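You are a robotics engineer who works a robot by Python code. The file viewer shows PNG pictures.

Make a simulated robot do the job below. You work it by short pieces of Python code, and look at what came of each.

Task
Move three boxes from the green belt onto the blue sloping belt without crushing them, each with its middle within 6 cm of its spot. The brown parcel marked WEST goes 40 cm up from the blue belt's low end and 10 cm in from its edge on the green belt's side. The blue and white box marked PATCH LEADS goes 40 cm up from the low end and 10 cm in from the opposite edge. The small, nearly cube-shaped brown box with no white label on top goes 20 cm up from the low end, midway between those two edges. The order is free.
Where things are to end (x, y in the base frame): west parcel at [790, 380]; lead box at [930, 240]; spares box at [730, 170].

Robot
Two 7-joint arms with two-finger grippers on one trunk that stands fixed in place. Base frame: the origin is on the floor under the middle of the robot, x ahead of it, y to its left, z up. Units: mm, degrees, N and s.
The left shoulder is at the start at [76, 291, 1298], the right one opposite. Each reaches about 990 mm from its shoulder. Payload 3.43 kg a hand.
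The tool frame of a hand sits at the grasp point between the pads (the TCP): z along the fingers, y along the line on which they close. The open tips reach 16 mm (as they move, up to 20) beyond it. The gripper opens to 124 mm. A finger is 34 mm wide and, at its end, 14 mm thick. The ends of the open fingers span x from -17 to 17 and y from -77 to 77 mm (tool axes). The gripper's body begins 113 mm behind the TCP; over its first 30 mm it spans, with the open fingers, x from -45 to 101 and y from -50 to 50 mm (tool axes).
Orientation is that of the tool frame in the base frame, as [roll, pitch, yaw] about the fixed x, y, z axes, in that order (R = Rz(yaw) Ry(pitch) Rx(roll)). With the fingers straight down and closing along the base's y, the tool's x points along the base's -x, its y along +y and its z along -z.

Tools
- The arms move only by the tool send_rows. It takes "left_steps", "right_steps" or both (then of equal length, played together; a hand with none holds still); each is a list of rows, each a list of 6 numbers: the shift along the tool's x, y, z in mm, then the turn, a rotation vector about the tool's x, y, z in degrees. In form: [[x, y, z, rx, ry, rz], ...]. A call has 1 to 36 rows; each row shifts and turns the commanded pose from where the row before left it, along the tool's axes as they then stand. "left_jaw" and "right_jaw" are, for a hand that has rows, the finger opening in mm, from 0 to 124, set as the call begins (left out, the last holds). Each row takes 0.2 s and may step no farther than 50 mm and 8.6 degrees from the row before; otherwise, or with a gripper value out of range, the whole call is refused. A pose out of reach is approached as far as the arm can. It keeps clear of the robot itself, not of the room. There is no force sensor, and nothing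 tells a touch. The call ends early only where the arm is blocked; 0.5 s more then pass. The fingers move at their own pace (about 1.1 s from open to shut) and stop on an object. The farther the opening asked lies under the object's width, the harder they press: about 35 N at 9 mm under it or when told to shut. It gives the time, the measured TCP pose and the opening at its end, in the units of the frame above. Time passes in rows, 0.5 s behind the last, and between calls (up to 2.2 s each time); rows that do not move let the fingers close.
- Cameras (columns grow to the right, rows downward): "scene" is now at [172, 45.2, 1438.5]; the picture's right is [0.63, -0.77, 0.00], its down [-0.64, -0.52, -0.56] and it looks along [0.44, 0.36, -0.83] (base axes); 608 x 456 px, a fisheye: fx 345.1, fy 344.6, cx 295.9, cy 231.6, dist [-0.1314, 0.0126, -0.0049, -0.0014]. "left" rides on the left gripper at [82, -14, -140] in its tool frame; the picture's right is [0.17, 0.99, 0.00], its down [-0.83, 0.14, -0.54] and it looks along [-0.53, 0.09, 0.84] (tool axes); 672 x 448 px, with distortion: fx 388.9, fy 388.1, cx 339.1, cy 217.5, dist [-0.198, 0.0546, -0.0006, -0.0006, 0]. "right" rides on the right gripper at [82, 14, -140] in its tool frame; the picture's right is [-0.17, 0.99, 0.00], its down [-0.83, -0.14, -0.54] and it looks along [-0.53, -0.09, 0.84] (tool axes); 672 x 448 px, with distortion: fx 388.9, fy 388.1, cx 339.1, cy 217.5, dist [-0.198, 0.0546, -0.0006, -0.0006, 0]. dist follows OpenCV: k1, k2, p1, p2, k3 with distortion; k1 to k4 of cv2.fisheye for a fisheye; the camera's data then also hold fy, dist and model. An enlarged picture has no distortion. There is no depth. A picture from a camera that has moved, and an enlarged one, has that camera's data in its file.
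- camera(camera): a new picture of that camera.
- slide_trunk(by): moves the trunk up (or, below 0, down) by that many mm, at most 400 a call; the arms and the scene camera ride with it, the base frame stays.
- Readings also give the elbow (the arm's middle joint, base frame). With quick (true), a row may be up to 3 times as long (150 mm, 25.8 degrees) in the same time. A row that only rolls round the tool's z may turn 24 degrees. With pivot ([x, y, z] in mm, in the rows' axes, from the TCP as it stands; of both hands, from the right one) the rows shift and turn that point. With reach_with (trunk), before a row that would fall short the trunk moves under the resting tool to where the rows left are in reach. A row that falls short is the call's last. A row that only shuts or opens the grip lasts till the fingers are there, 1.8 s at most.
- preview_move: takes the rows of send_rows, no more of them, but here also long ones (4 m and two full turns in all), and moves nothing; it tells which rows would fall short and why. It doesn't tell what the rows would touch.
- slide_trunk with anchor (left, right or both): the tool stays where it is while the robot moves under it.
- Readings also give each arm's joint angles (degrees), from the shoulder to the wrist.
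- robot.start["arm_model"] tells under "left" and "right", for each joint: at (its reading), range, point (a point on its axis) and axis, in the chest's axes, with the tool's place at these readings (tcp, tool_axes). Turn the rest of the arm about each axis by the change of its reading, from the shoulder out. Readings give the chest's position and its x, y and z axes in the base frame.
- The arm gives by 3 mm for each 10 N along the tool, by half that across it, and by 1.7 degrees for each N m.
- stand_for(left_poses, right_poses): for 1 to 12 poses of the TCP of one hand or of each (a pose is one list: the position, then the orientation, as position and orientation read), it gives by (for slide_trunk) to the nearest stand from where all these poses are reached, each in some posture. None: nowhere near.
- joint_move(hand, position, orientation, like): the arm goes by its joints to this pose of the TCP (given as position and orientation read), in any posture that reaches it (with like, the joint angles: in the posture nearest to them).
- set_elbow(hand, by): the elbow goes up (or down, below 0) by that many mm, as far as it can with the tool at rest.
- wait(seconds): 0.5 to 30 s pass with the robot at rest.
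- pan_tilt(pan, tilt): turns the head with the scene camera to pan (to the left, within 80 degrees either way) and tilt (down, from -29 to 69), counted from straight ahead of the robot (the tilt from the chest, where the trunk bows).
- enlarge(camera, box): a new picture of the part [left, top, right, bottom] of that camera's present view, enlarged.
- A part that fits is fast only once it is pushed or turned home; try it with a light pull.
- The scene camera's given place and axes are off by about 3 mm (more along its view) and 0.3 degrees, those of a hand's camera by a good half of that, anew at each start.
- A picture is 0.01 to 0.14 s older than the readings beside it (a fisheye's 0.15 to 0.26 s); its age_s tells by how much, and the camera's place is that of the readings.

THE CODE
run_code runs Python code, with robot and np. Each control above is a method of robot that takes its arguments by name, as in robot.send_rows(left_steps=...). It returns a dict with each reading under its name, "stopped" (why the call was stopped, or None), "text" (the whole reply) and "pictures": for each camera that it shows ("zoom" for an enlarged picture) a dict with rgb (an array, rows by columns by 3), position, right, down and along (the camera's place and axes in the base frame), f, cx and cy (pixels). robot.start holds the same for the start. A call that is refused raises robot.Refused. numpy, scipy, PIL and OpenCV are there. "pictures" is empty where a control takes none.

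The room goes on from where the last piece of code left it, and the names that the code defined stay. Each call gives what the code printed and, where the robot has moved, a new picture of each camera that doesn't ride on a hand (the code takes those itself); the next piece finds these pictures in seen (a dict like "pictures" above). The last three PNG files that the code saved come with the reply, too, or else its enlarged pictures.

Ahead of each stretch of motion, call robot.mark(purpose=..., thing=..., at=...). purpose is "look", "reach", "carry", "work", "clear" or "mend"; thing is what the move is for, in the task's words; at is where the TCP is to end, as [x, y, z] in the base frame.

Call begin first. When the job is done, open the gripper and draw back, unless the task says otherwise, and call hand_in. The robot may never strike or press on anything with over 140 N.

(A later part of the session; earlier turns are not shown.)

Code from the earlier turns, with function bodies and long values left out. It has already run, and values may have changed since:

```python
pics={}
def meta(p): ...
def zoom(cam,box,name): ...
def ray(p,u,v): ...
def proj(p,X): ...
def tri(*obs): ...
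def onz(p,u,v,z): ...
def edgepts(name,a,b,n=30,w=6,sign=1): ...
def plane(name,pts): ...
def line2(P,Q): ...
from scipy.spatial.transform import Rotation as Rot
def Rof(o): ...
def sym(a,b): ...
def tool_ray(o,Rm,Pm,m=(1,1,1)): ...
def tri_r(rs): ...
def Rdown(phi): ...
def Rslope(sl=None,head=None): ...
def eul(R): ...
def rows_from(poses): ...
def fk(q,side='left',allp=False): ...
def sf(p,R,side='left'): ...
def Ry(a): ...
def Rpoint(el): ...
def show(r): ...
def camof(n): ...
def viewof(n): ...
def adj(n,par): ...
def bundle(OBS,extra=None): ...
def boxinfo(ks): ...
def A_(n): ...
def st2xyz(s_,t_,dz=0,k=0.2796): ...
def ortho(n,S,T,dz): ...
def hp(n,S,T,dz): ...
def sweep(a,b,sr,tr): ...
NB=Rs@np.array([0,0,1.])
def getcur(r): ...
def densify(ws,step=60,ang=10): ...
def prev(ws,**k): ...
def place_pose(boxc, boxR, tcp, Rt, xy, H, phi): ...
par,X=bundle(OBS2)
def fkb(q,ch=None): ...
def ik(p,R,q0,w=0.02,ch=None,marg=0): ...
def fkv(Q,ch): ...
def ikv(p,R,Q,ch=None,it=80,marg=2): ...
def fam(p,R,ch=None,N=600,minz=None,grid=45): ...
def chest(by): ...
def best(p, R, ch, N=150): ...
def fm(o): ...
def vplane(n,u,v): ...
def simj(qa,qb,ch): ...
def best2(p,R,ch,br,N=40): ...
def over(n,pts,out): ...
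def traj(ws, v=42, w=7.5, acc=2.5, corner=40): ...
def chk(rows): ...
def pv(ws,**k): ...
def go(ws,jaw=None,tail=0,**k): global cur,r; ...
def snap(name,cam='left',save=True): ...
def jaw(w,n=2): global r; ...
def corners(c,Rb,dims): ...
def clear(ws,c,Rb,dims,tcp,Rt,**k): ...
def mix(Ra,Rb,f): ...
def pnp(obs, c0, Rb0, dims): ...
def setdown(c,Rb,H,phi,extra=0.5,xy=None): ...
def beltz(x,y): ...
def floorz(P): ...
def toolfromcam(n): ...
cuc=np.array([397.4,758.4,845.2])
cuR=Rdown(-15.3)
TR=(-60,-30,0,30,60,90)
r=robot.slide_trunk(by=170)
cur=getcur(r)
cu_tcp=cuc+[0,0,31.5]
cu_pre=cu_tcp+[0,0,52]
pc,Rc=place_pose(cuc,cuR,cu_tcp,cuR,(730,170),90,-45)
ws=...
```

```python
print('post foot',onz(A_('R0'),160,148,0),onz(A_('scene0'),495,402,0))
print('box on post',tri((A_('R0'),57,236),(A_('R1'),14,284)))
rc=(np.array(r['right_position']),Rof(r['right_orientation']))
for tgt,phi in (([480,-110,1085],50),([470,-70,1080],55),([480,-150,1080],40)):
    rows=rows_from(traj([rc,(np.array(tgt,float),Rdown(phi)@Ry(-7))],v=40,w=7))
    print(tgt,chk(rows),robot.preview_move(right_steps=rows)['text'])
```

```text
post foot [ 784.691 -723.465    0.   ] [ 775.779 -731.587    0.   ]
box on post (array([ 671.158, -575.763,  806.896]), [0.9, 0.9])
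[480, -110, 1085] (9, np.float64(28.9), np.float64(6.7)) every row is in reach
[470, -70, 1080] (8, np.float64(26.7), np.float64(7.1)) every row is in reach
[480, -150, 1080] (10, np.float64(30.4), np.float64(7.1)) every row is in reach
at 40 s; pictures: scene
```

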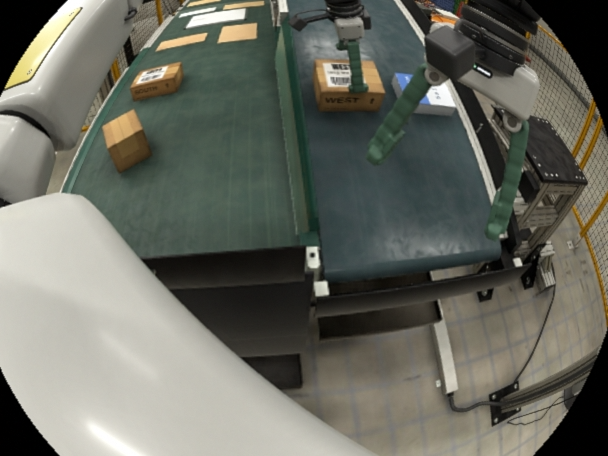

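```python
TR_=traj([rc,(np.array([480,-110,1085.]),Rdown(50)@Ry(-7))],v=40,w=7); n=len(TR_)
lt=(np.array([650,505,1020.]),mix(cur[1],cuR,.35))
u=np.array([np.linalg.norm(p_-rc[0]) for p_,_ in TR_]); u/=u[-1]
TL_=[(cur[0]+(lt[0]-cur[0])*f+np.array([0,0,10*np.sin(np.pi*f)]),mix(cur[1],lt[1],f)) for f in u]
FT=np.array([[i*17,j,16] for i in(-1,1) for j in(-77,-62,62,77)])
def tipclear(p_,R_):
    P=FT@R_.T+p_; t_=(P[:,0]-P[:,1])/2**.5; return int((P[:,2]-floorz(P)-np.where(t_>212,73,0)).min())
cl=[tipclear(*x) for x in TL_]; print(cl)
t=robot.preview_move(left_steps=rows_from(TL_),right_steps=rows_from(TR_))['text']; print(t)
if 'every row' in t and min(cl)>=8:
    robot.mark(purpose='reach',thing='small cube-shaped brown box',at=[397,758,877])
    r=robot.send_rows(left_steps=rows_from(TL_),right_steps=rows_from(TR_)); print(r['text'])
    if r['stopped'] is None:
        r=robot.slide_trunk(by=160); print(r['text'])
CH=(np.array(r['chest position']),np.array(r['chest axes']).T); cur=getcur(r)
ws=[cur,(cu_pre+[22,-25,45],cuR),(cu_pre,cuR),(cu_tcp,cuR),(cu_tcp+[5,-15,45],cuR),(np.array([560,420,985.]),mix(cuR,Rc,.6)),(pc+NB*60,Rc),(pc,Rc),(pc+NB*60,Rc)]
print(prev(ws,step=50,ang=10))
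```

```text
[11, 13, 17, 24, 36, 39, 91, 97, 96, 95]
every row is in reach
time: 42.5
left_position: [651.0, 506.9, 1020.4]
left_orientation: [167.4, 5.8, 111.8]
left_width: 124.2
left_joint angles: [159.6, 54.5, -119.1, 85.7, -79.5, 13.7, 51.7]
left_elbow: [305.2, 590.3, 1310.2]
right_position: [479.5, -111.3, 1085.7]
right_orientation: [-179.8, 6.7, 139.9]
right_width: 124.0
right_joint angles: [168.9, 15.2, -103.5, 113.6, -77.0, 34.5, -133.7]
right_elbow: [368.3, -361.8, 1442.5]
left joints allow a turn about the tool's z of: [220.0, -120.0]
right joints allow a turn about the tool's z of: [300.0, -30.0]
trunk travel left (down, up): [-332.0, 259.0]
chest position: [79.4, 2.0, 1191.8]
chest axes: [[0.8272, -0.0001, -0.5619], [0.0, 1.0, -0.0003], [0.5619, 0.0002, 0.8272]]
head pan, tilt: [39.3, 55.8]
time: 45.0
left_position: [651.8, 506.7, 1177.7]
left_orientation: [168.0, 5.6, 111.8]
left_width: 124.2
left_joint angles: [141.8, 50.7, -110.4, 75.4, -83.6, 11.8, 46.2]
left_elbow: [307.0, 573.0, 1453.5]
right_position: [480.7, -110.4, 1244.2]
right_orientation: [-179.9, 6.6, 139.9]
right_width: 124.0
right_joint angles: [153.4, 14.7, -100.5, 106.7, -83.9, 31.8, -140.7]
right_elbow: [363.9, -360.4, 1577.9]
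trunk travel left (down, up): [-492.0, 99.0]
chest position: [47.8, 0.4, 1345.6]
chest axes: [[0.9153, 0.0, -0.4028], [-0.0001, 1.0, -0.0003], [0.4028, 0.0004, 0.9153]]
head pan, tilt: [39.3, 55.8]
(32, 'every row is in reach')
at 45 s; pictures: scene
```

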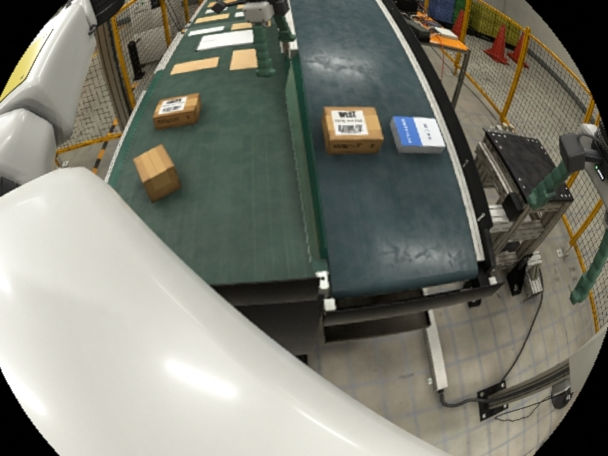

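```python
ws=[(cu_pre+[28,-30,55],mix(cur[1],cuR,.97)),(cu_pre,cuR)]
kw=dict(v=44,corner=60,acc=3)
res=pv([cur]+ws,**kw); print(res)
if 'every row' in res[1]:
    go(ws,**kw)
    snap('L18'); zoom('left',[130,0,560,330],'Zl18')
```

```text
((13, np.float64(45.2), np.float64(4.7)), 'every row is in reach')
rows (13, np.float64(45.2), np.float64(4.7)) stopped None t 48.1 | pos [397.9 758.  930. ] err [ 0.5 -0.4  1.3] rot err [ 0.2 -0.1 -0.1] | width 124.2 | q [131.7, 81.9, -129.0, 74.0, -70.0, 8.0, -22.8] elbow [146.1, 670.2, 1346.0] chest [48.0, -0.1, 1345.9]
Zl18 (448, 672, 3) {'position': array([ 405.5,  841.3, 1071.1]), 'right': array([ 0.994, -0.105,  0.003]), 'down': array([-0.09 , -0.839,  0.536]), 'along': array([-0.054, -0.533, -0.844]), 'f': 467.3, 'cx': 326.2, 'cy': 299.7, 'age_s': 0.088}
at 48 s; pictures: scene, L18.png, Zl18.png
```

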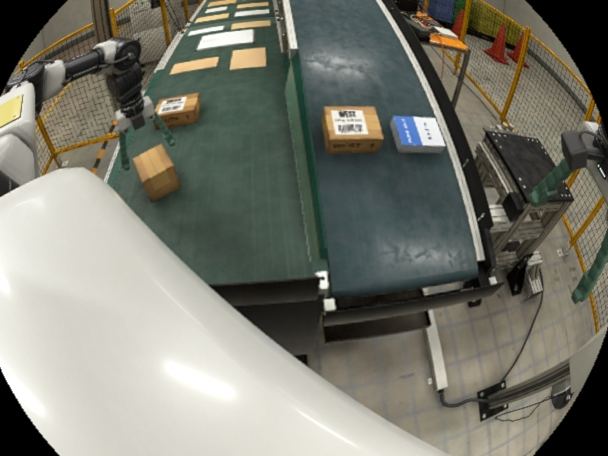

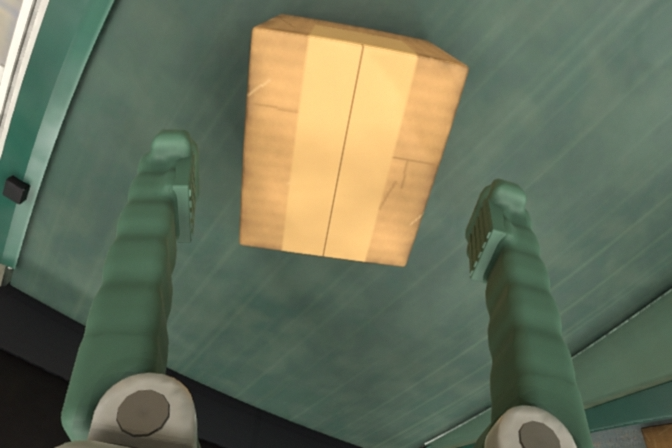

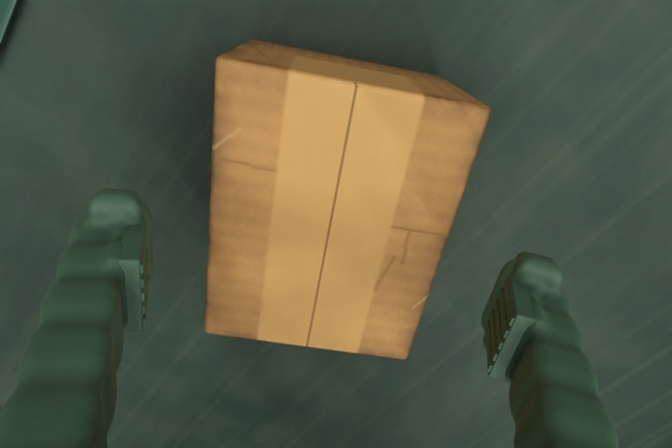

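```python
Ps_=[onz(A_('Zl18'),*uv,889.4) for uv in ((216,57),(490,109),(205,332),(407,359))]
for P in Ps_: print(P,'box frame',cuR.T@(P-cuc))
off=np.mean(Ps_,0)-cuc; off[2]=0; print('offset',off)
if np.linalg.norm(off)<4:
    cuc=cuc+off; cu_tcp=cuc+[0,0,31]
    go([(cu_tcp,cuR)],v=16,acc=1.5)
    if r['stopped'] is None and np.linalg.norm(np.array(r['left_position'])-cu_tcp)<3.5: jaw(103,1)
    snap('L19'); zoom('scene',[105,110,205,210],'Zs19')
```

```text
[366.265 829.995 889.4  ] box frame [ 60.841 -48.923 -44.2  ]
[461.984 802.767 889.4  ] box frame [ 59.837  50.588 -44.2  ]
[333.794 715.007 889.4  ] box frame [-58.639 -49.901 -44.2  ]
[430.203 687.669 889.4  ] box frame [-59.568  50.304 -44.2  ]
offset [0.662 0.459 0.   ]
rows (5, np.float64(15.2), np.float64(0.0)) stopped None t 49.5 | pos [397.2 758.1 879.3] err [-0.9 -0.8  3.1] rot err [ 0.2 -0.1 -0.1] | width 124.2 | q [117.7, 79.2, -124.4, 71.0, -61.0, 10.1, -21.2] elbow [163.7, 667.9, 1326.7] chest [48.0, 0.0, 1346.7]
jaw 103 -> 104.8 [397.3, 758.1, 879.2] [179.9, -0.2, 74.6] None 50.2
Zs19 (608, 608, 3) {'position': array([ 155. ,   45.1, 1482.2]), 'right': array([ 0.633, -0.774,  0.   ]), 'down': array([-0.64 , -0.523, -0.562]), 'along': array([ 0.435,  0.356, -0.827]), 'f': 1394.3, 'cx': 988.4, 'cy': 664.5, 'age_s': 0.194}
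at 50 s; pictures: scene, L19.png, Zs19.png
```

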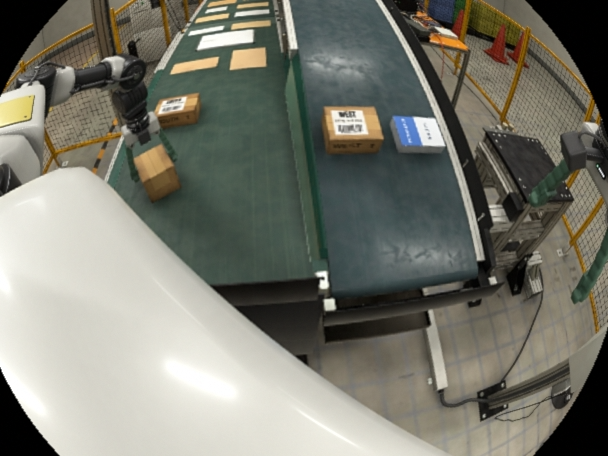

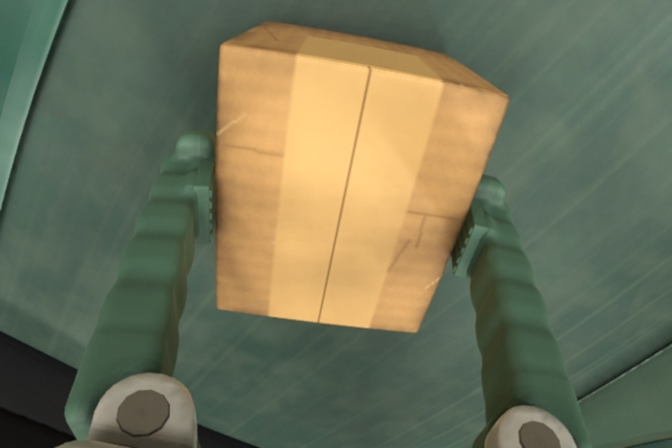

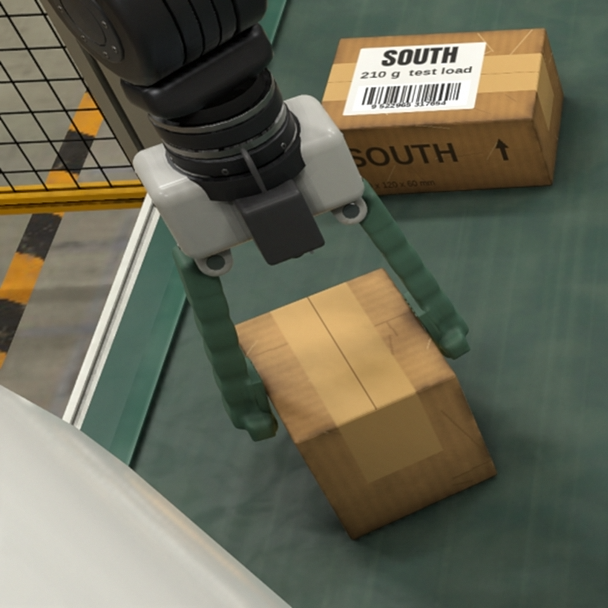

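```python
pc,Rc=place_pose(cuc,cuR,cu_tcp,cuR,(730,170),90,-45)
robot.mark(purpose='carry',thing='small cube-shaped brown box',at=[float(x) for x in pc.round()])
go([(cu_tcp+[3,-6,45],cuR)],v=15,acc=2)
snap('L20')
```

```text
rows (6, np.float64(11.9), np.float64(0.0)) stopped None t 51.7 | pos [400.2 751.7 924.5] err [-0.9 -1.2  3.3] rot err [ 0.2 -0.1 -0.1] | width 104.8 | q [123.5, 81.8, -120.6, 74.1, -70.1, 6.8, -22.3] elbow [149.8, 667.8, 1339.9] chest [48.2, 0.2, 1346.6]
at 52 s; pictures: scene, L20.png
```

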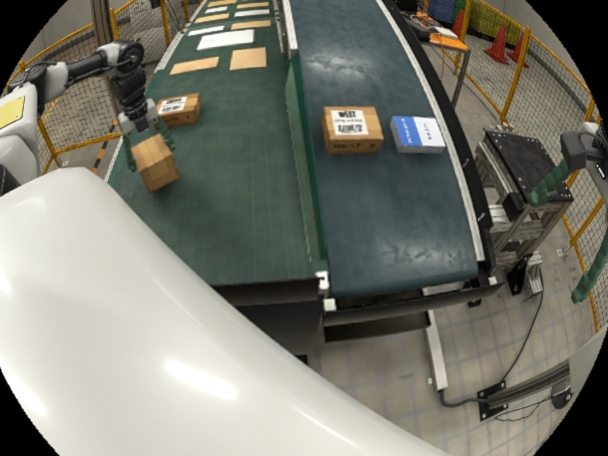

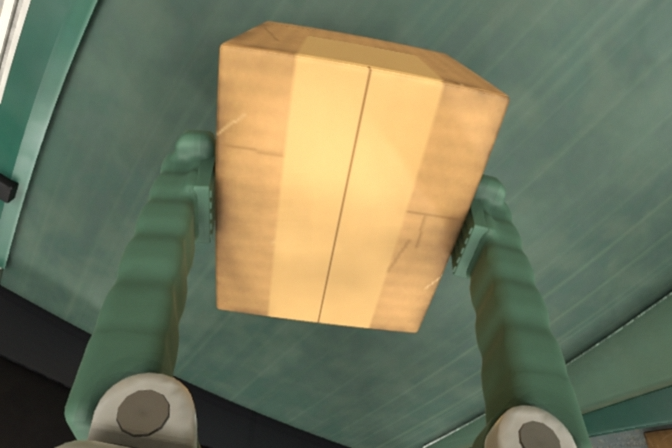

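```python
def st(s_,t_,z): return np.array([(s_+t_)/2**.5,(s_-t_)/2**.5,z])
ws=[(st(680,-40,965),mix(cuR,Rc,.45)),(st(615,130,992),mix(cuR,Rc,.9)),(st(602,280,985),Rc),(pc+NB*62,Rc),(pc+NB*25,Rc)]
kw=dict(v=36,corner=60,acc=3.5)
cl=clear([cur]+ws,cuc,cuR,(120,100,90),cu_tcp,cuR,**kw); print(cl)
C=(corners(cuc,cuR,(120,100,90))-cu_tcp)@cuR
print('max s',[int((((C@R_.T+p_)[:,:2].sum(1))/2**.5).max()) for p_,R_ in traj([cur]+ws,**kw)])
res=pv([cur]+ws,**kw); print(res, pv([cur]+ws+[(pc,Rc)],**kw))
if 'every row' in res[1] and min(cl)>=22:
    go(ws,**kw)
    snap('L21'); zoom('scene',[330,110,470,250],'Zs21')
```

```text
[44, 44, 47, 50, 55, 60, 65, 71, 76, 81, 85, 89, 93, 51, 59, 61, 60, 60, 73, 70, 67, 61, 43, 30, 26]
max s [892, 890, 882, 868, 850, 831, 812, 793, 774, 758, 744, 731, 718, 705, 695, 690, 687, 683, 682, 683, 686, 689, 694, 698, 699]
((24, np.float64(36.0), np.float64(3.0)), 'every row is in reach') ((25, np.float64(35.5), np.float64(2.9)), 'every row is in reach')
rows (24, np.float64(36.0), np.float64(3.0)) stopped None t 56.8 | pos [717.9 158.  945.5] err [-1.2 -1.1  2.9] rot err [-0.3  0.   0.1] | width 102.7 | q [116.6, -0.4, -121.6, 52.1, -68.9, 5.9, 10.6] elbow [448.2, 262.7, 1350.6] chest [46.5, 0.4, 1351.5]
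Zs21 (608, 608, 3) {'position': array([ 153.3,   45.1, 1486. ]), 'right': array([ 0.633, -0.774,  0.   ]), 'down': array([-0.64 , -0.523, -0.562]), 'along': array([ 0.435,  0.356, -0.827]), 'f': 1159.2, 'cx': -115.1, 'cy': 521.0, 'age_s': 0.206}
at 57 s; pictures: scene, L21.png, Zs21.png
```

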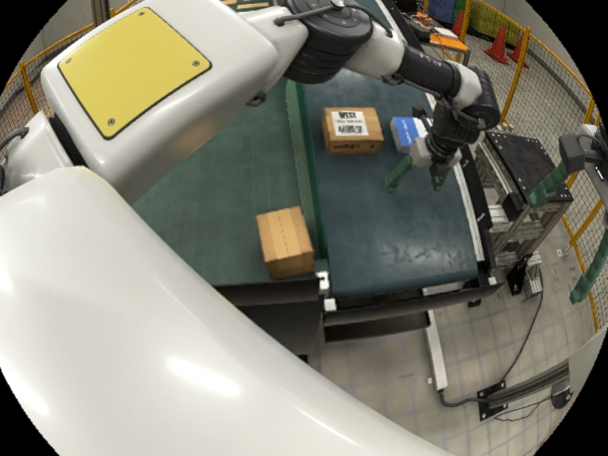

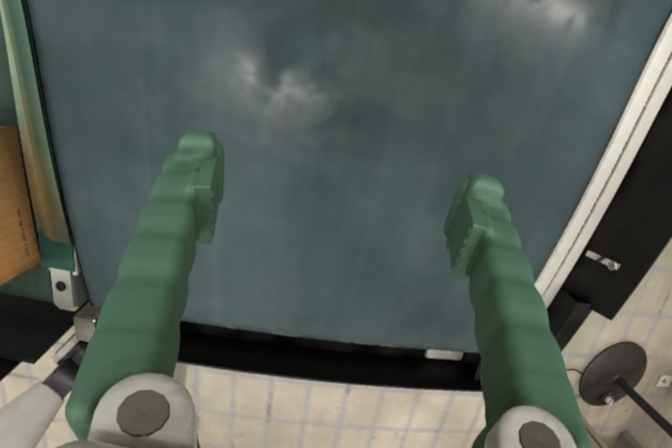

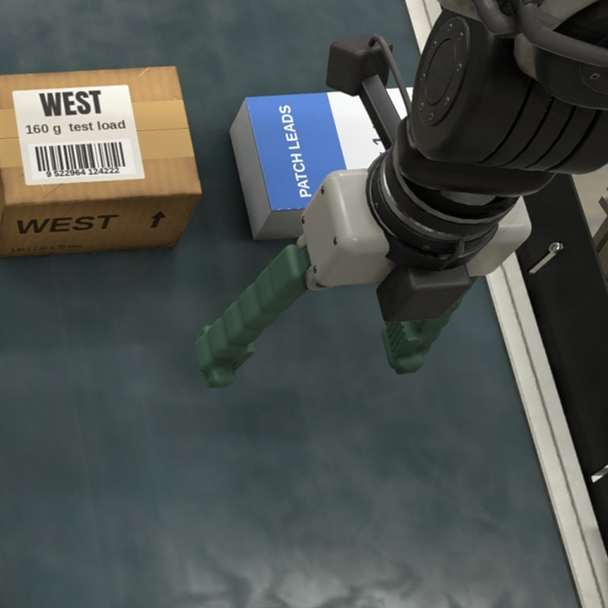

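```python
pics['scene21']=seen['scene']
zoom('scene',[235,190,345,300],'Zs21c')
zoom('left',[0,90,130,330],'Zl21c')
snap('R21','right')
```

```text
Zs21c (608, 608, 3) {'position': array([ 153.3,   45.1, 1486. ]), 'right': array([ 0.633, -0.774,  0.   ]), 'down': array([-0.64 , -0.523, -0.562]), 'along': array([ 0.435,  0.356, -0.827]), 'f': 1846.5, 'cx': 337.3, 'cy': 228.3, 'age_s': 0.206}
Zl21c (448, 672, 3) {'position': array([ 737.1,  198.4, 1101.8]), 'right': array([ 0.812, -0.582,  0.049]), 'down': array([-0.569, -0.769,  0.29 ]), 'along': array([-0.131, -0.264, -0.956]), 'f': 609.9, 'cx': 670.0, 'cy': 237.7, 'age_s': 0.084}
at 57 s; pictures: Zs21c.png, Zl21c.png, R21.png
```

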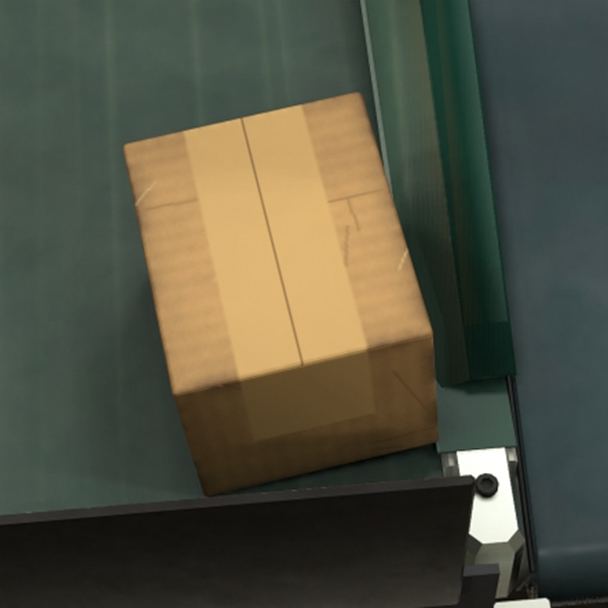

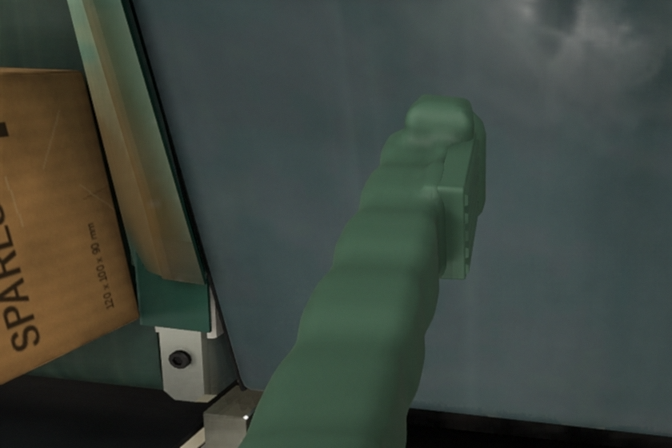

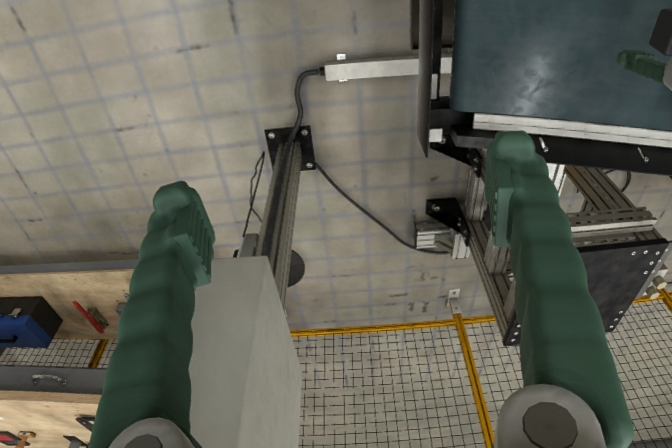

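```python
CD=(119.3,99.6,89)
o=[('Zs21c',(1,-1,-1),124,146),('Zs21c',(1,1,-1),360,93),('Zs21c',(-1,1,-1),432,334),('Zs21c',(-1,-1,-1),173,394),('Zs21c',(-1,-1,1),206,495),('Zs21c',(-1,1,1),437,442),('Zl21c',(-1,1,1),137,320)]
c21,R21,x21,e21=pnp(o,st(540,100,846),Rdown(-40),CD); print(c21,x21,e21); print(R21)
for sg in ((1,-1,1),(1,1,1),(-1,1,1),(-1,-1,1)):
    P=c21+R21@(np.array(sg)*CD/2); print(sg,P.round(1),'s,t',((P[0]+P[1])/2**.5).round(1),((P[0]-P[1])/2**.5).round(1))
print('guard corner',tri((A_('Zs21c'),473,478),(A_('Zs_wall0'),276,308)), tri((A_('Zs21c'),473,478),(A_('scene3'),267,165),(A_('Zs_wall0'),276,308)))
cu2c=c21.copy(); phi2=np.degrees(np.arctan2(R21[1,1],R21[0,1])); print(phi2)
for q,E in fam(c21+[0,0,30],Rdown(phi2),N=300,minz=950): print(q.round(),E.round())
```

```text
[452.385 320.791 848.602] [-0.163  9.664  2.602 -2.903 -3.194  2.142] 3.0089190264293393
[[ 0.614  0.787  0.057]
 [ 0.789 -0.612 -0.05 ]
 [-0.004  0.075 -0.997]]
(1, -1, 1) [452.3 396.1 800.2] s,t 599.9 39.7
(1, 1, 1) [530.7 335.2 807.7] s,t 612.3 138.3
(-1, 1, 1) [457.5 241.  808.2] s,t 493.9 153.1
(-1, -1, 1) [379.1 302.  800.7] s,t 481.6 54.5
guard corner (array([382.647, 178.78 , 970.018]), [0.4, 0.4]) (array([398.53 , 188.162, 934.586]), [0.7, 0.3, 0.5])
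-37.8472987220903
[-50. 145.  35. 116. -43.  -5.  34.] [ 386.  497. 1406.]
[ 130.   35. -145.  116.  -43.   -5.   34.] [ 385.  498. 1405.]
[ 120.   44. -126.  114.  -59.   -9.   29.] [ 363.  538. 1349.]
[-61. 136.  54. 114. -59.  -9.  29.] [ 362.  539. 1347.]
[ 107.   48. -108.  113.  -71.  -13.   26.] [ 344.  557. 1297.]
[ 94.  49. -89. 112. -82. -17.  24.] [ 326.  562. 1246.]
at 57 s; pictures: none, as the robot has not moved
```

```python
cur=(cur[0]+np.array([-1,-1,3.]),cur[1])
g_tcp=c21-R21[:,2]*(44.5-16); g_pre=g_tcp-R21[:,2]*58
ws=[(st(590,250,965),mix(cur[1],R21,.6)),(g_pre+[14,-14,14],R21),(g_pre,R21)]
kw=dict(v=38,corner=40,acc=2.5)
res=pv([cur]+ws,**kw); print(res,g_tcp,g_pre)
print([int((FT@R_.T+p_)[:,2].min()) for p_,R_ in traj([cur]+ws,**kw)])
robot.mark(purpose='mend',thing='small cube-shaped brown box',at=[float(x) for x in g_tcp.round()])
if 'every row' in res[1]:
    go(ws,jaw=124,**kw)
    snap('L22'); zoom('left',[130,0,560,330],'Zl22'); zoom('scene',[235,190,345,300],'Zs22')
```

```text
((12, np.float64(34.8), np.float64(2.5)), 'every row is in reach') [450.771 322.204 877.021] [447.487 325.078 934.857]
[925, 926, 928, 932, 936, 941, 941, 937, 934, 930, 924, 916, 913]
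rows (12, np.float64(34.8), np.float64(2.5)) stopped None t 59.6 | pos [448.1 326.  935.1] err [0.6 0.9 0.2] rot err [ 0.1 -0.3 -0.2] | width 124.0 | q [121.0, 52.1, -116.9, 122.2, -65.7, -9.3, 29.0] elbow [323.3, 575.4, 1355.6] chest [47.7, -0.5, 1346.4]
Zl22 (448, 672, 3) {'position': array([ 480.6,  406.8, 1072.8]), 'right': array([ 0.876, -0.477,  0.076]), 'down': array([-0.436, -0.713,  0.549]), 'along': array([-0.207, -0.514, -0.833]), 'f': 467.3, 'cx': 326.2, 'cy': 299.7, 'age_s': 0.084}
Zs22 (608, 608, 3) {'position': array([ 155.1,   45.1, 1481.7]), 'right': array([ 0.633, -0.774,  0.   ]), 'down': array([-0.64 , -0.523, -0.562]), 'along': array([ 0.435,  0.356, -0.827]), 'f': 1846.5, 'cx': 337.3, 'cy': 228.3, 'age_s': 0.206}
at 60 s; pictures: scene, L22.png, Zl22.png, Zs22.png
```

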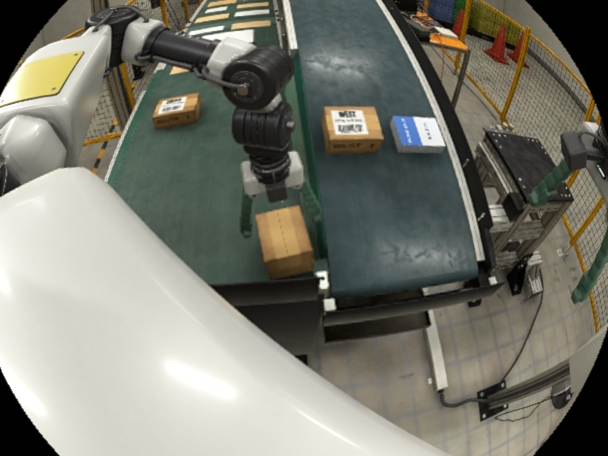

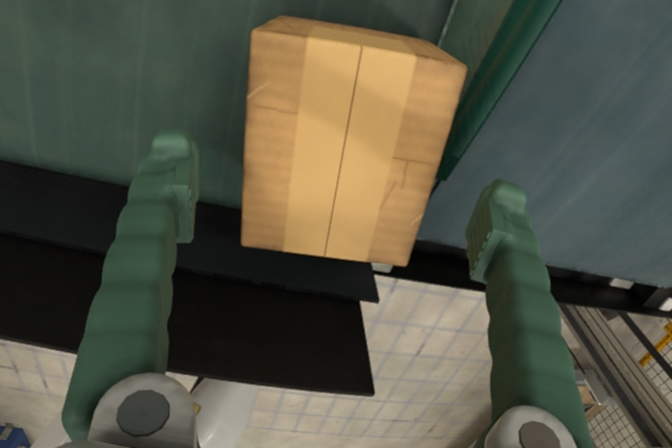

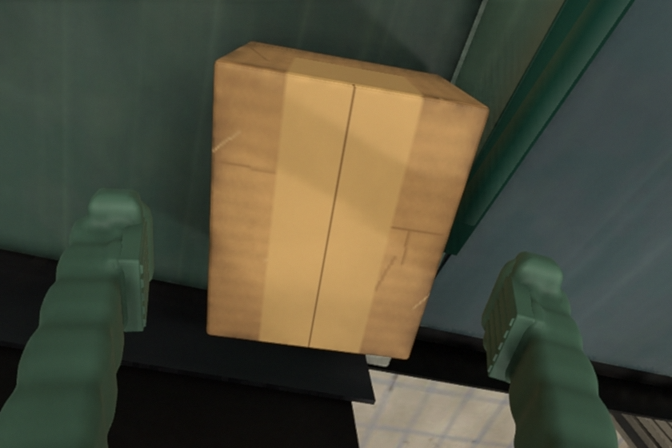

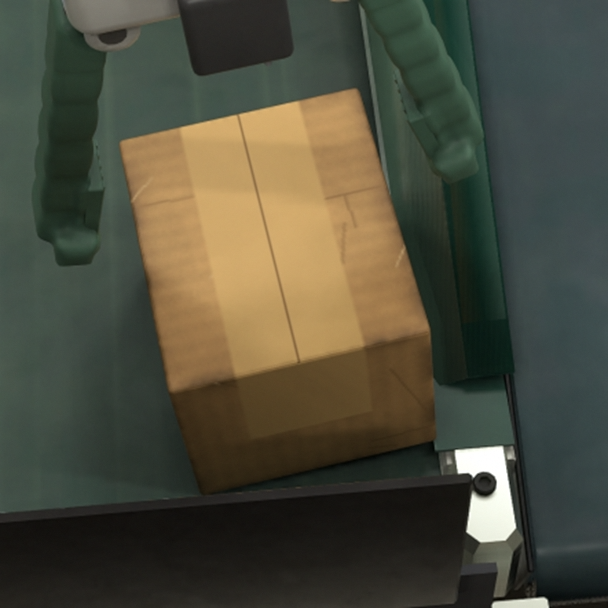

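```python
o=[('Zl22',(1,-1,-1),215,61),('Zl22',(1,1,-1),487,107),('Zl22',(-1,-1,-1),207,334),('Zl22',(-1,1,-1),408,359),('Zl22',(1,-1,1),252,41),
   ('Zs22',(1,-1,-1),120,143),('Zs22',(1,1,-1),357,89),('Zs22',(-1,1,-1),430,331),('Zs22',(-1,-1,-1),168,391),('Zs22',(-1,1,1),434,440)]
c22,R22,x22,e22=pnp(o,c21,R21,CD); print(c22,x22,e22)
tp,tR=toolfromcam('Zl22'); rel=tR.T@(c22-tp); print('cube in tool',rel,Rot.from_matrix(tR.T@R22).as_rotvec(degrees=True))
if np.abs(rel[:2]).max()<4:
    g_tcp=cur[0]+cur[1]@(rel-[0,0,44.5-16]); g_R=cur[1]; print(g_tcp)
    go([(g_tcp,g_R)],v=16,acc=1.5)
    if r['stopped'] is None and np.linalg.norm(np.array(r['left_position'])-g_tcp)<3.5: jaw(102.5,2)
    snap('L23'); zoom('scene',[235,190,345,300],'Zs23')
```

```text
[453.886 321.578 846.218] [ 1.501  0.787 -2.384 -0.163  0.101 -0.028] 2.934939868932787
cube in tool [-1.447 -0.12  88.396] [ 0.149 -0.404 -0.316]
[449.896 321.041 875.128]
rows (6, np.float64(13.5), np.float64(0.0)) stopped None t 61.3 | pos [451.1 320.4 872.8] err [ 1.2 -0.6 -2.3] rot err [ 0.3 -0.1 -0.2] | width 124.0 | q [113.9, 49.3, -119.3, 116.4, -59.5, -14.2, 25.1] elbow [339.5, 565.9, 1324.0] chest [47.8, -0.5, 1346.1]
jaw 102.5 -> 107.4 [451.3, 320.2, 873.1] [175.7, 0.0, 52.3] None 62.5
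Zs23 (608, 608, 3) {'position': array([ 155.3,   45.1, 1481.3]), 'right': array([ 0.633, -0.774,  0.   ]), 'down': array([-0.64 , -0.523, -0.562]), 'along': array([ 0.435,  0.356, -0.827]), 'f': 1846.5, 'cx': 337.3, 'cy': 228.3, 'age_s': 0.205}
at 63 s; pictures: scene, L23.png, Zs23.png
```

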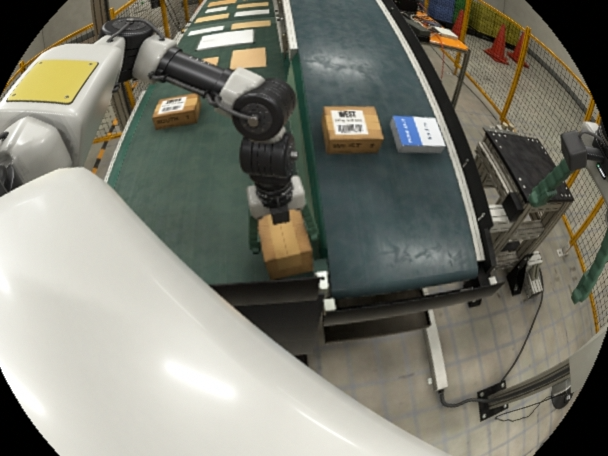

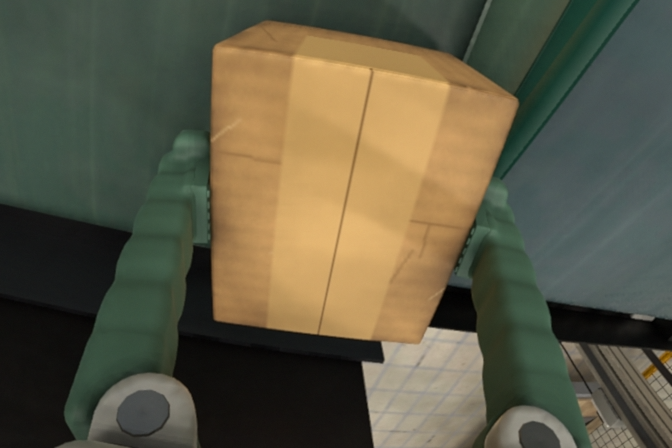

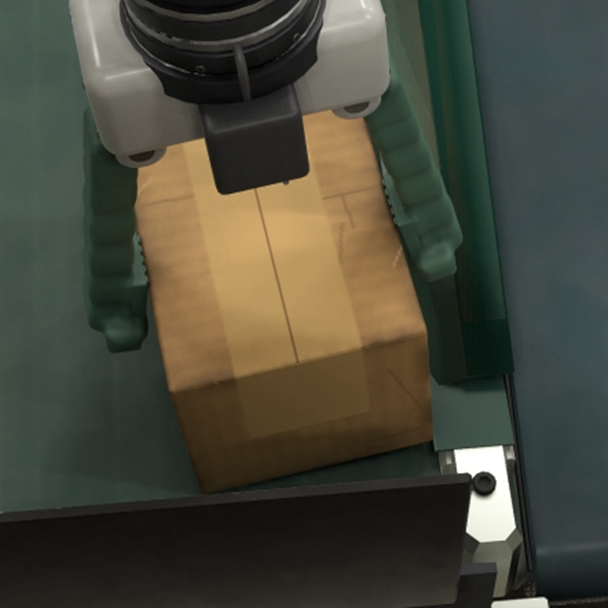

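```python
o=[('L23',(1,-1,-1),213,45),('L23',(1,1,-1),518,99),('L23',(-1,-1,-1),213,320),('L23',(-1,1,-1),420,343),('L23',(1,-1,1),266,20)]
c23,R23,x23,e23=pnp(o,c22,R22,CD); tp,tR=toolfromcam('L23'); rel=tR.T@(c23-tp); print(c23,e23,'cube in tool',rel,Rot.from_matrix(tR.T@R23).as_rotvec(degrees=True))
pc,Rc=place_pose(g_tcp+g_R@rel,g_R,g_tcp,g_R,(730,170),89.5,-45); print(pc)
robot.mark(purpose='carry',thing='small cube-shaped brown box',at=[float(x) for x in pc.round()])
go([(g_tcp+[4,12,65],g_R)],v=18,acc=2)
snap('L24')
```

```text
[454.2   321.121 847.926] 2.332827821383603 cube in tool [ 0.428  0.131 26.632] [-0.453 -0.609 -0.024]
[724.426 164.611 913.949]
rows (6, np.float64(17.3), np.float64(0.0)) stopped None t 64.0 | pos [454.4 333.7 939.8] err [ 0.5  0.7 -0.3] rot err [ 0.2 -0.1  0.2] | width 107.4 | q [121.9, 52.9, -116.9, 121.3, -66.2, -8.1, 28.1] elbow [322.0, 581.2, 1362.4] chest [47.9, -0.4, 1346.6]
at 64 s; pictures: scene, L24.png
```

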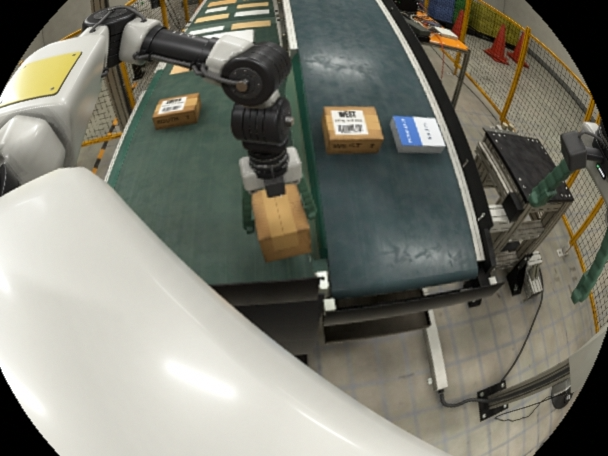

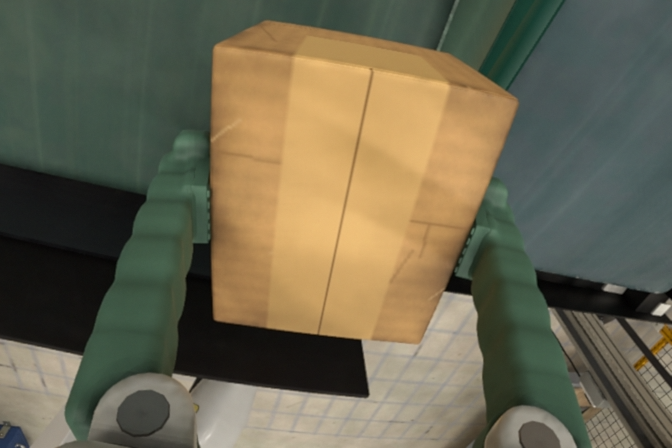

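```python
ws=[(st(575,150,958),mix(g_R,Rc,.5)),(st(600,290,958),Rc),(pc+NB*42,Rc),(pc+NB*22,Rc)]
kw=dict(v=26,corner=40,acc=3.5)
cl=clear([cur]+ws,g_tcp+g_R@rel,g_R,(120,100,90),g_tcp,g_R,**kw); print(cl)
res=pv([cur]+ws,**kw); print(res, pv([cur]+ws+[(pc,Rc)],**kw))
if 'every row' in res[1] and min(cl)>=20:
    go(ws,**kw)
    snap('L25'); zoom('scene',[330,120,470,260],'Zs25')
```

```text
[37, 21, 23, 28, 33, 36, 36, 36, 36, 51, 51, 50, 48, 46, 43, 34, 25, 22]
((17, np.float64(25.1), np.float64(3.2)), 'every row is in reach') ((18, np.float64(24.8), np.float64(3.1)), 'every row is in reach')
rows (17, np.float64(25.1), np.float64(3.2)) stopped None t 67.7 | pos [721.4 161.1 934.9] err [ 1.3  0.8 -0.2] rot err [-0.1 -0.1  0.2] | width 107.4 | q [115.4, -0.4, -120.2, 50.3, -69.5, 4.4, 9.0] elbow [448.6, 259.4, 1332.1] chest [48.1, 0.1, 1348.1]
Zs25 (608, 608, 3) {'position': array([ 155. ,   45.1, 1482.9]), 'right': array([ 0.633, -0.774, -0.   ]), 'down': array([-0.64 , -0.523, -0.562]), 'along': array([ 0.435,  0.356, -0.827]), 'f': 1178.3, 'cx': -117.6, 'cy': 480.7, 'age_s': 0.205}
at 68 s; pictures: scene, L25.png, Zs25.png
```

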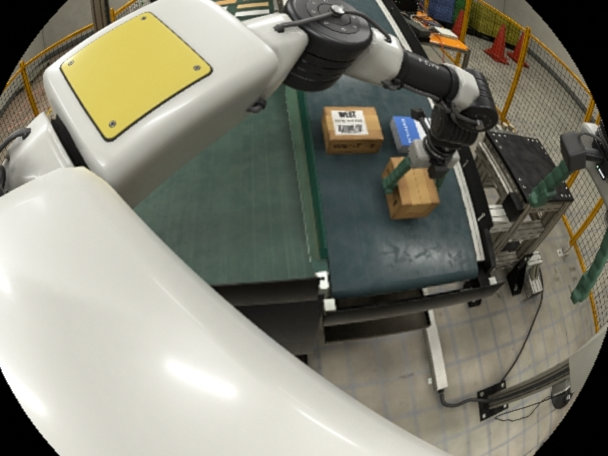

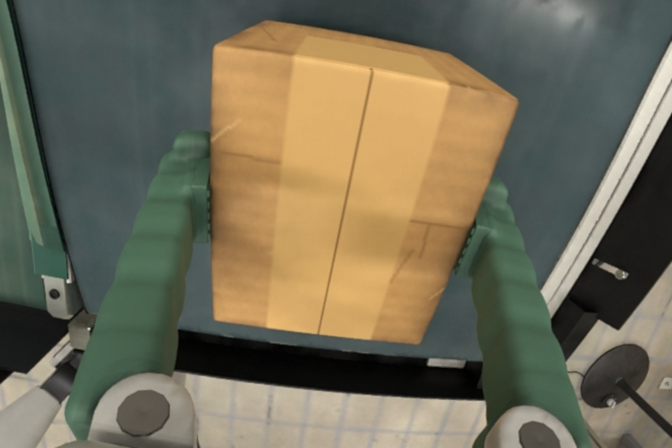

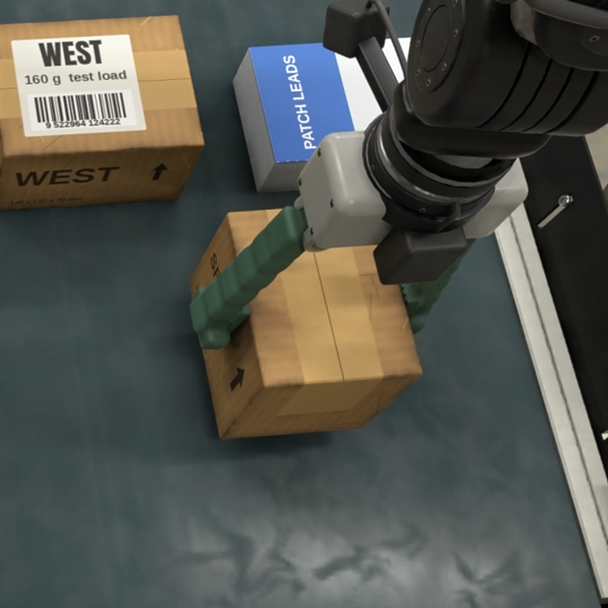

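```python
go([(pc-NB*0.7,Rc)],v=9,acc=1.5)
snap('L26')
if r['stopped'] is None:
    robot.mark(purpose='clear',thing='small cube-shaped brown box',at=[float(x) for x in (cur[0]+NB*120).round()])
    jaw(124,1); snap('L27'); zoom('scene',[330,120,470,260],'Zs27')
```

```text
rows (5, np.float64(6.6), np.float64(0.0)) stopped None t 69.0 | pos [724.9 165.5 913.6] err [0.3 0.8 0.3] rot err [ 0.1 -0.2  0.2] | width 107.4 | q [113.0, -1.3, -121.4, 46.9, -67.8, 4.4, 7.4] elbow [447.7, 254.6, 1321.3] chest [47.9, 0.2, 1348.1]
jaw 124 -> 123.6 [725.4, 164.7, 914.0] [179.9, -16.1, 45.2] None 69.8
Zs27 (608, 608, 3) {'position': array([ 154.6,   45.1, 1483. ]), 'right': array([ 0.633, -0.774,  0.   ]), 'down': array([-0.64 , -0.523, -0.562]), 'along': array([ 0.435,  0.356, -0.827]), 'f': 1178.3, 'cx': -117.6, 'cy': 480.7, 'age_s': 0.204}
at 70 s; pictures: scene, L26.png, L27.png, Zs27.png
```

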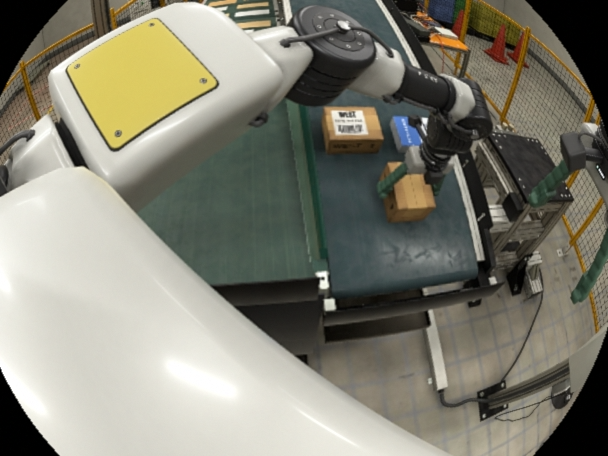

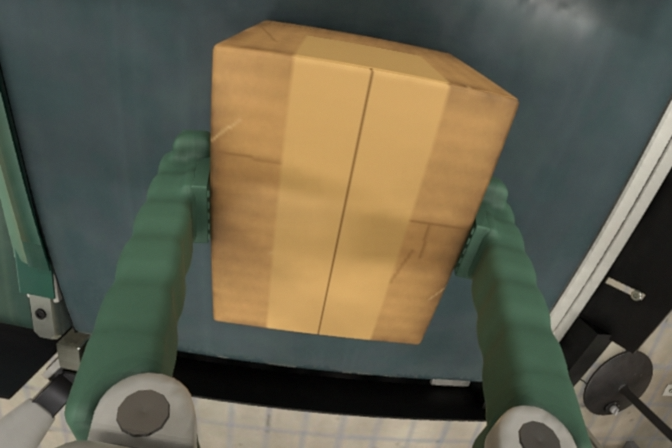

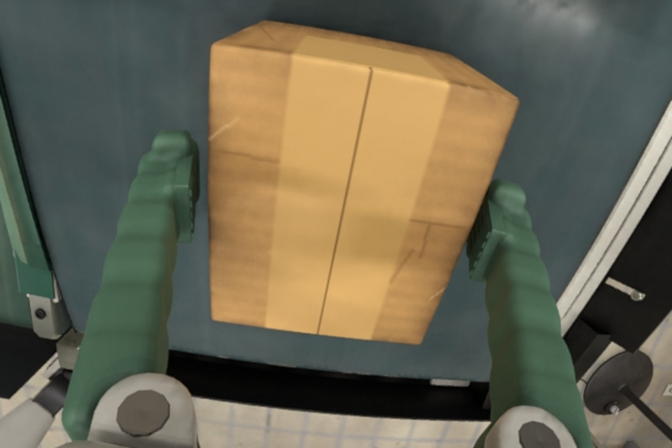

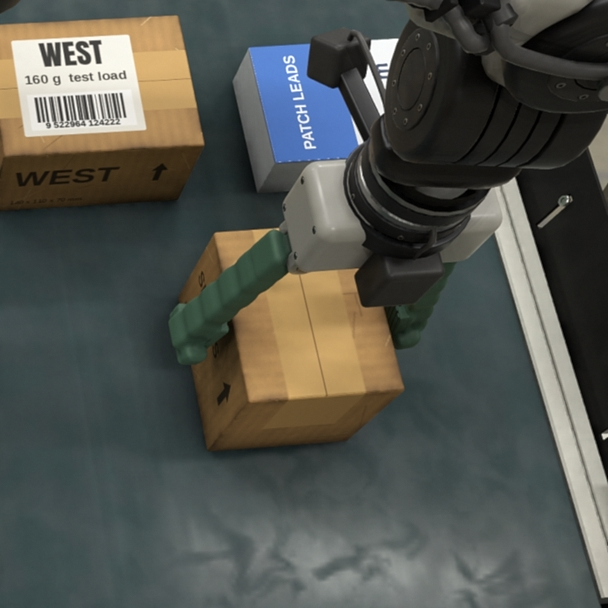

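```python
ws=[(cur[0]+NB*75,cur[1]),(np.array([640,250,1080.]),cur[1])]
robot.mark(purpose='clear',thing='small cube-shaped brown box',at=[640,250,1080])
kw=dict(v=32,corner=40,acc=2.5)
res=pv([cur]+ws,**kw); print(res)
if 'every row' in res[1]:
    go(ws,**kw)
    snap('L28'); zoom('scene',[310,85,470,245],'Zs28'); zoom('scene',[120,60,240,160],'Zs28s')
```

```text
((10, np.float64(30.9), np.float64(0.0)), 'every row is in reach')
rows (10, np.float64(30.9), np.float64(0.0)) stopped None t 72.3 | pos [ 640.1  251.  1080.7] err [0.1 1.  0.7] rot err [ 0.  -0.1  0.2] | width 123.6 | q [138.1, 19.7, -121.4, 90.8, -73.6, 7.7, 22.8] elbow [409.5, 394.6, 1475.8] chest [48.0, -0.8, 1346.5]
Zs28 (608, 608, 3) {'position': array([ 155.3,   45.2, 1481.1]), 'right': array([ 0.633, -0.774,  0.   ]), 'down': array([-0.64 , -0.524, -0.562]), 'along': array([ 0.435,  0.356, -0.827]), 'f': 999.9, 'cx': -41.3, 'cy': 555.1, 'age_s': 0.188}
Zs28s (608, 608, 3) {'position': array([ 155.3,   45.2, 1481.1]), 'right': array([ 0.633, -0.774,  0.   ]), 'down': array([-0.64 , -0.524, -0.562]), 'along': array([ 0.435,  0.356, -0.827]), 'f': 1155.3, 'cx': 801.4, 'cy': 819.4, 'age_s': 0.188}
at 72 s; pictures: scene, L28.png, Zs28.png, Zs28s.png
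```

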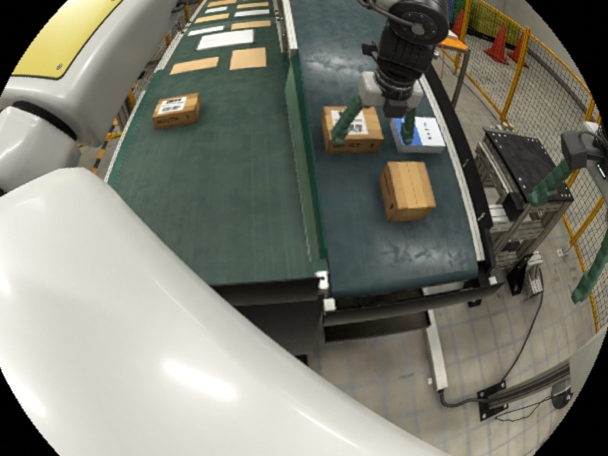

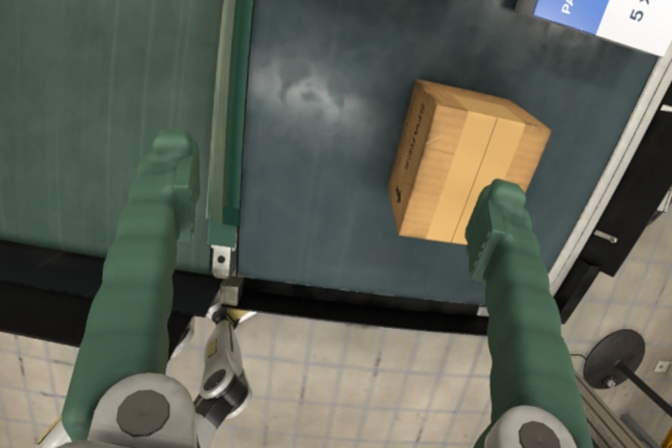

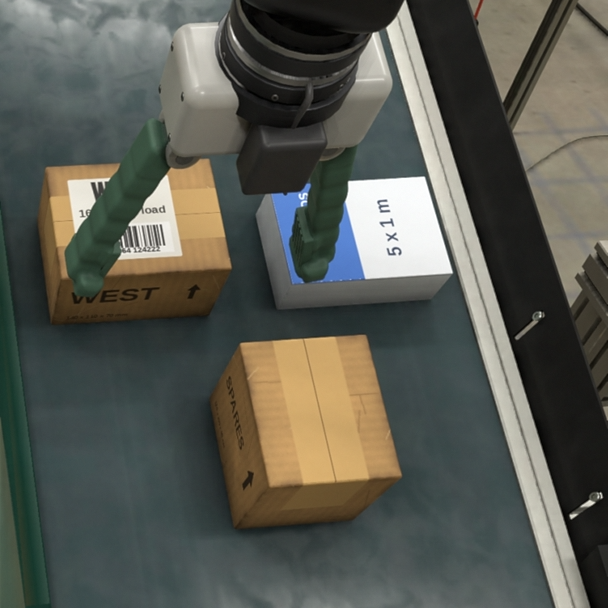

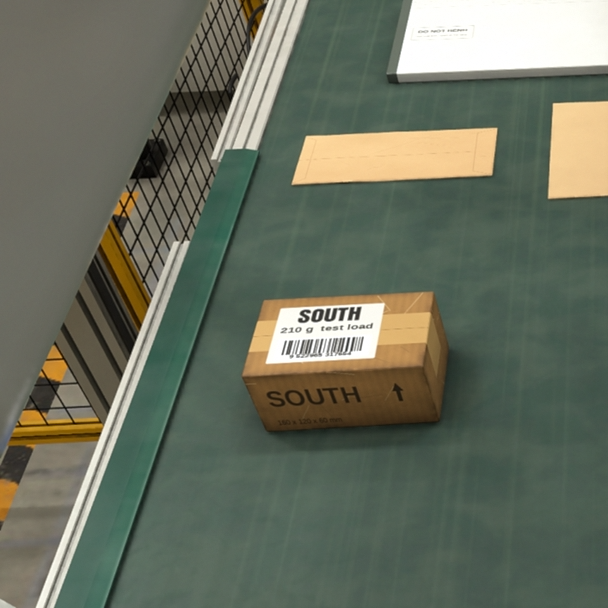

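```python
def topc(pairs,H):
    out=[]
    for uv in pairs:
        c,d=ray(A_('Zs28'),*uv); p0=np.array([730,170,beltz(730,170)])+NB*H; out.append(c+d*((p0-c)@NB)/(d@NB))
    return np.mean(out,0)-NB*H/2
for nm,pr,H,g in (('west',[(46,167),(231,268)],69.5,(790,380)),('lead',[(272,187),(452,273)],39.5,(930,240)),('cube',[(241,343),(401,477),(366,335),(268,488)],89.5,(730,170))):
    c=topc(pr,H); print(nm,c.round(1),'off',np.linalg.norm(c[:2]-g).round(1))
print('SOUTH before',onz(A_('Zs0'),226,280,801),onz(A_('Zs0'),367,271,801),'now',onz(A_('Zs28s'),266,431,801),onz(A_('Zs28s'),439,421,801))
for n in ('Zs21','Zs25','Zs28'): pass
print('WEST corner earlier',onz(A_('Zs21'),202,193,950),'now',onz(A_('Zs28'),231,268,950))
```

```text
west [789.1 379.5 932.5] off 1.0
lead [930.9 238.  917. ] off 2.2
cube [730.  172.  888.9] off 2.0
SOUTH before [ 539.085 1003.275  801.   ] [650.643 894.788 801.   ] now [ 536.941 1005.078  801.   ] [649.415 892.868 801.   ]
WEST corner earlier [795.494 286.379 950.   ] now [795.556 287.754 950.   ]
at 72 s; pictures: none, as the robot has not moved
```

Request:
hand_in()

```text
Handed in.
```

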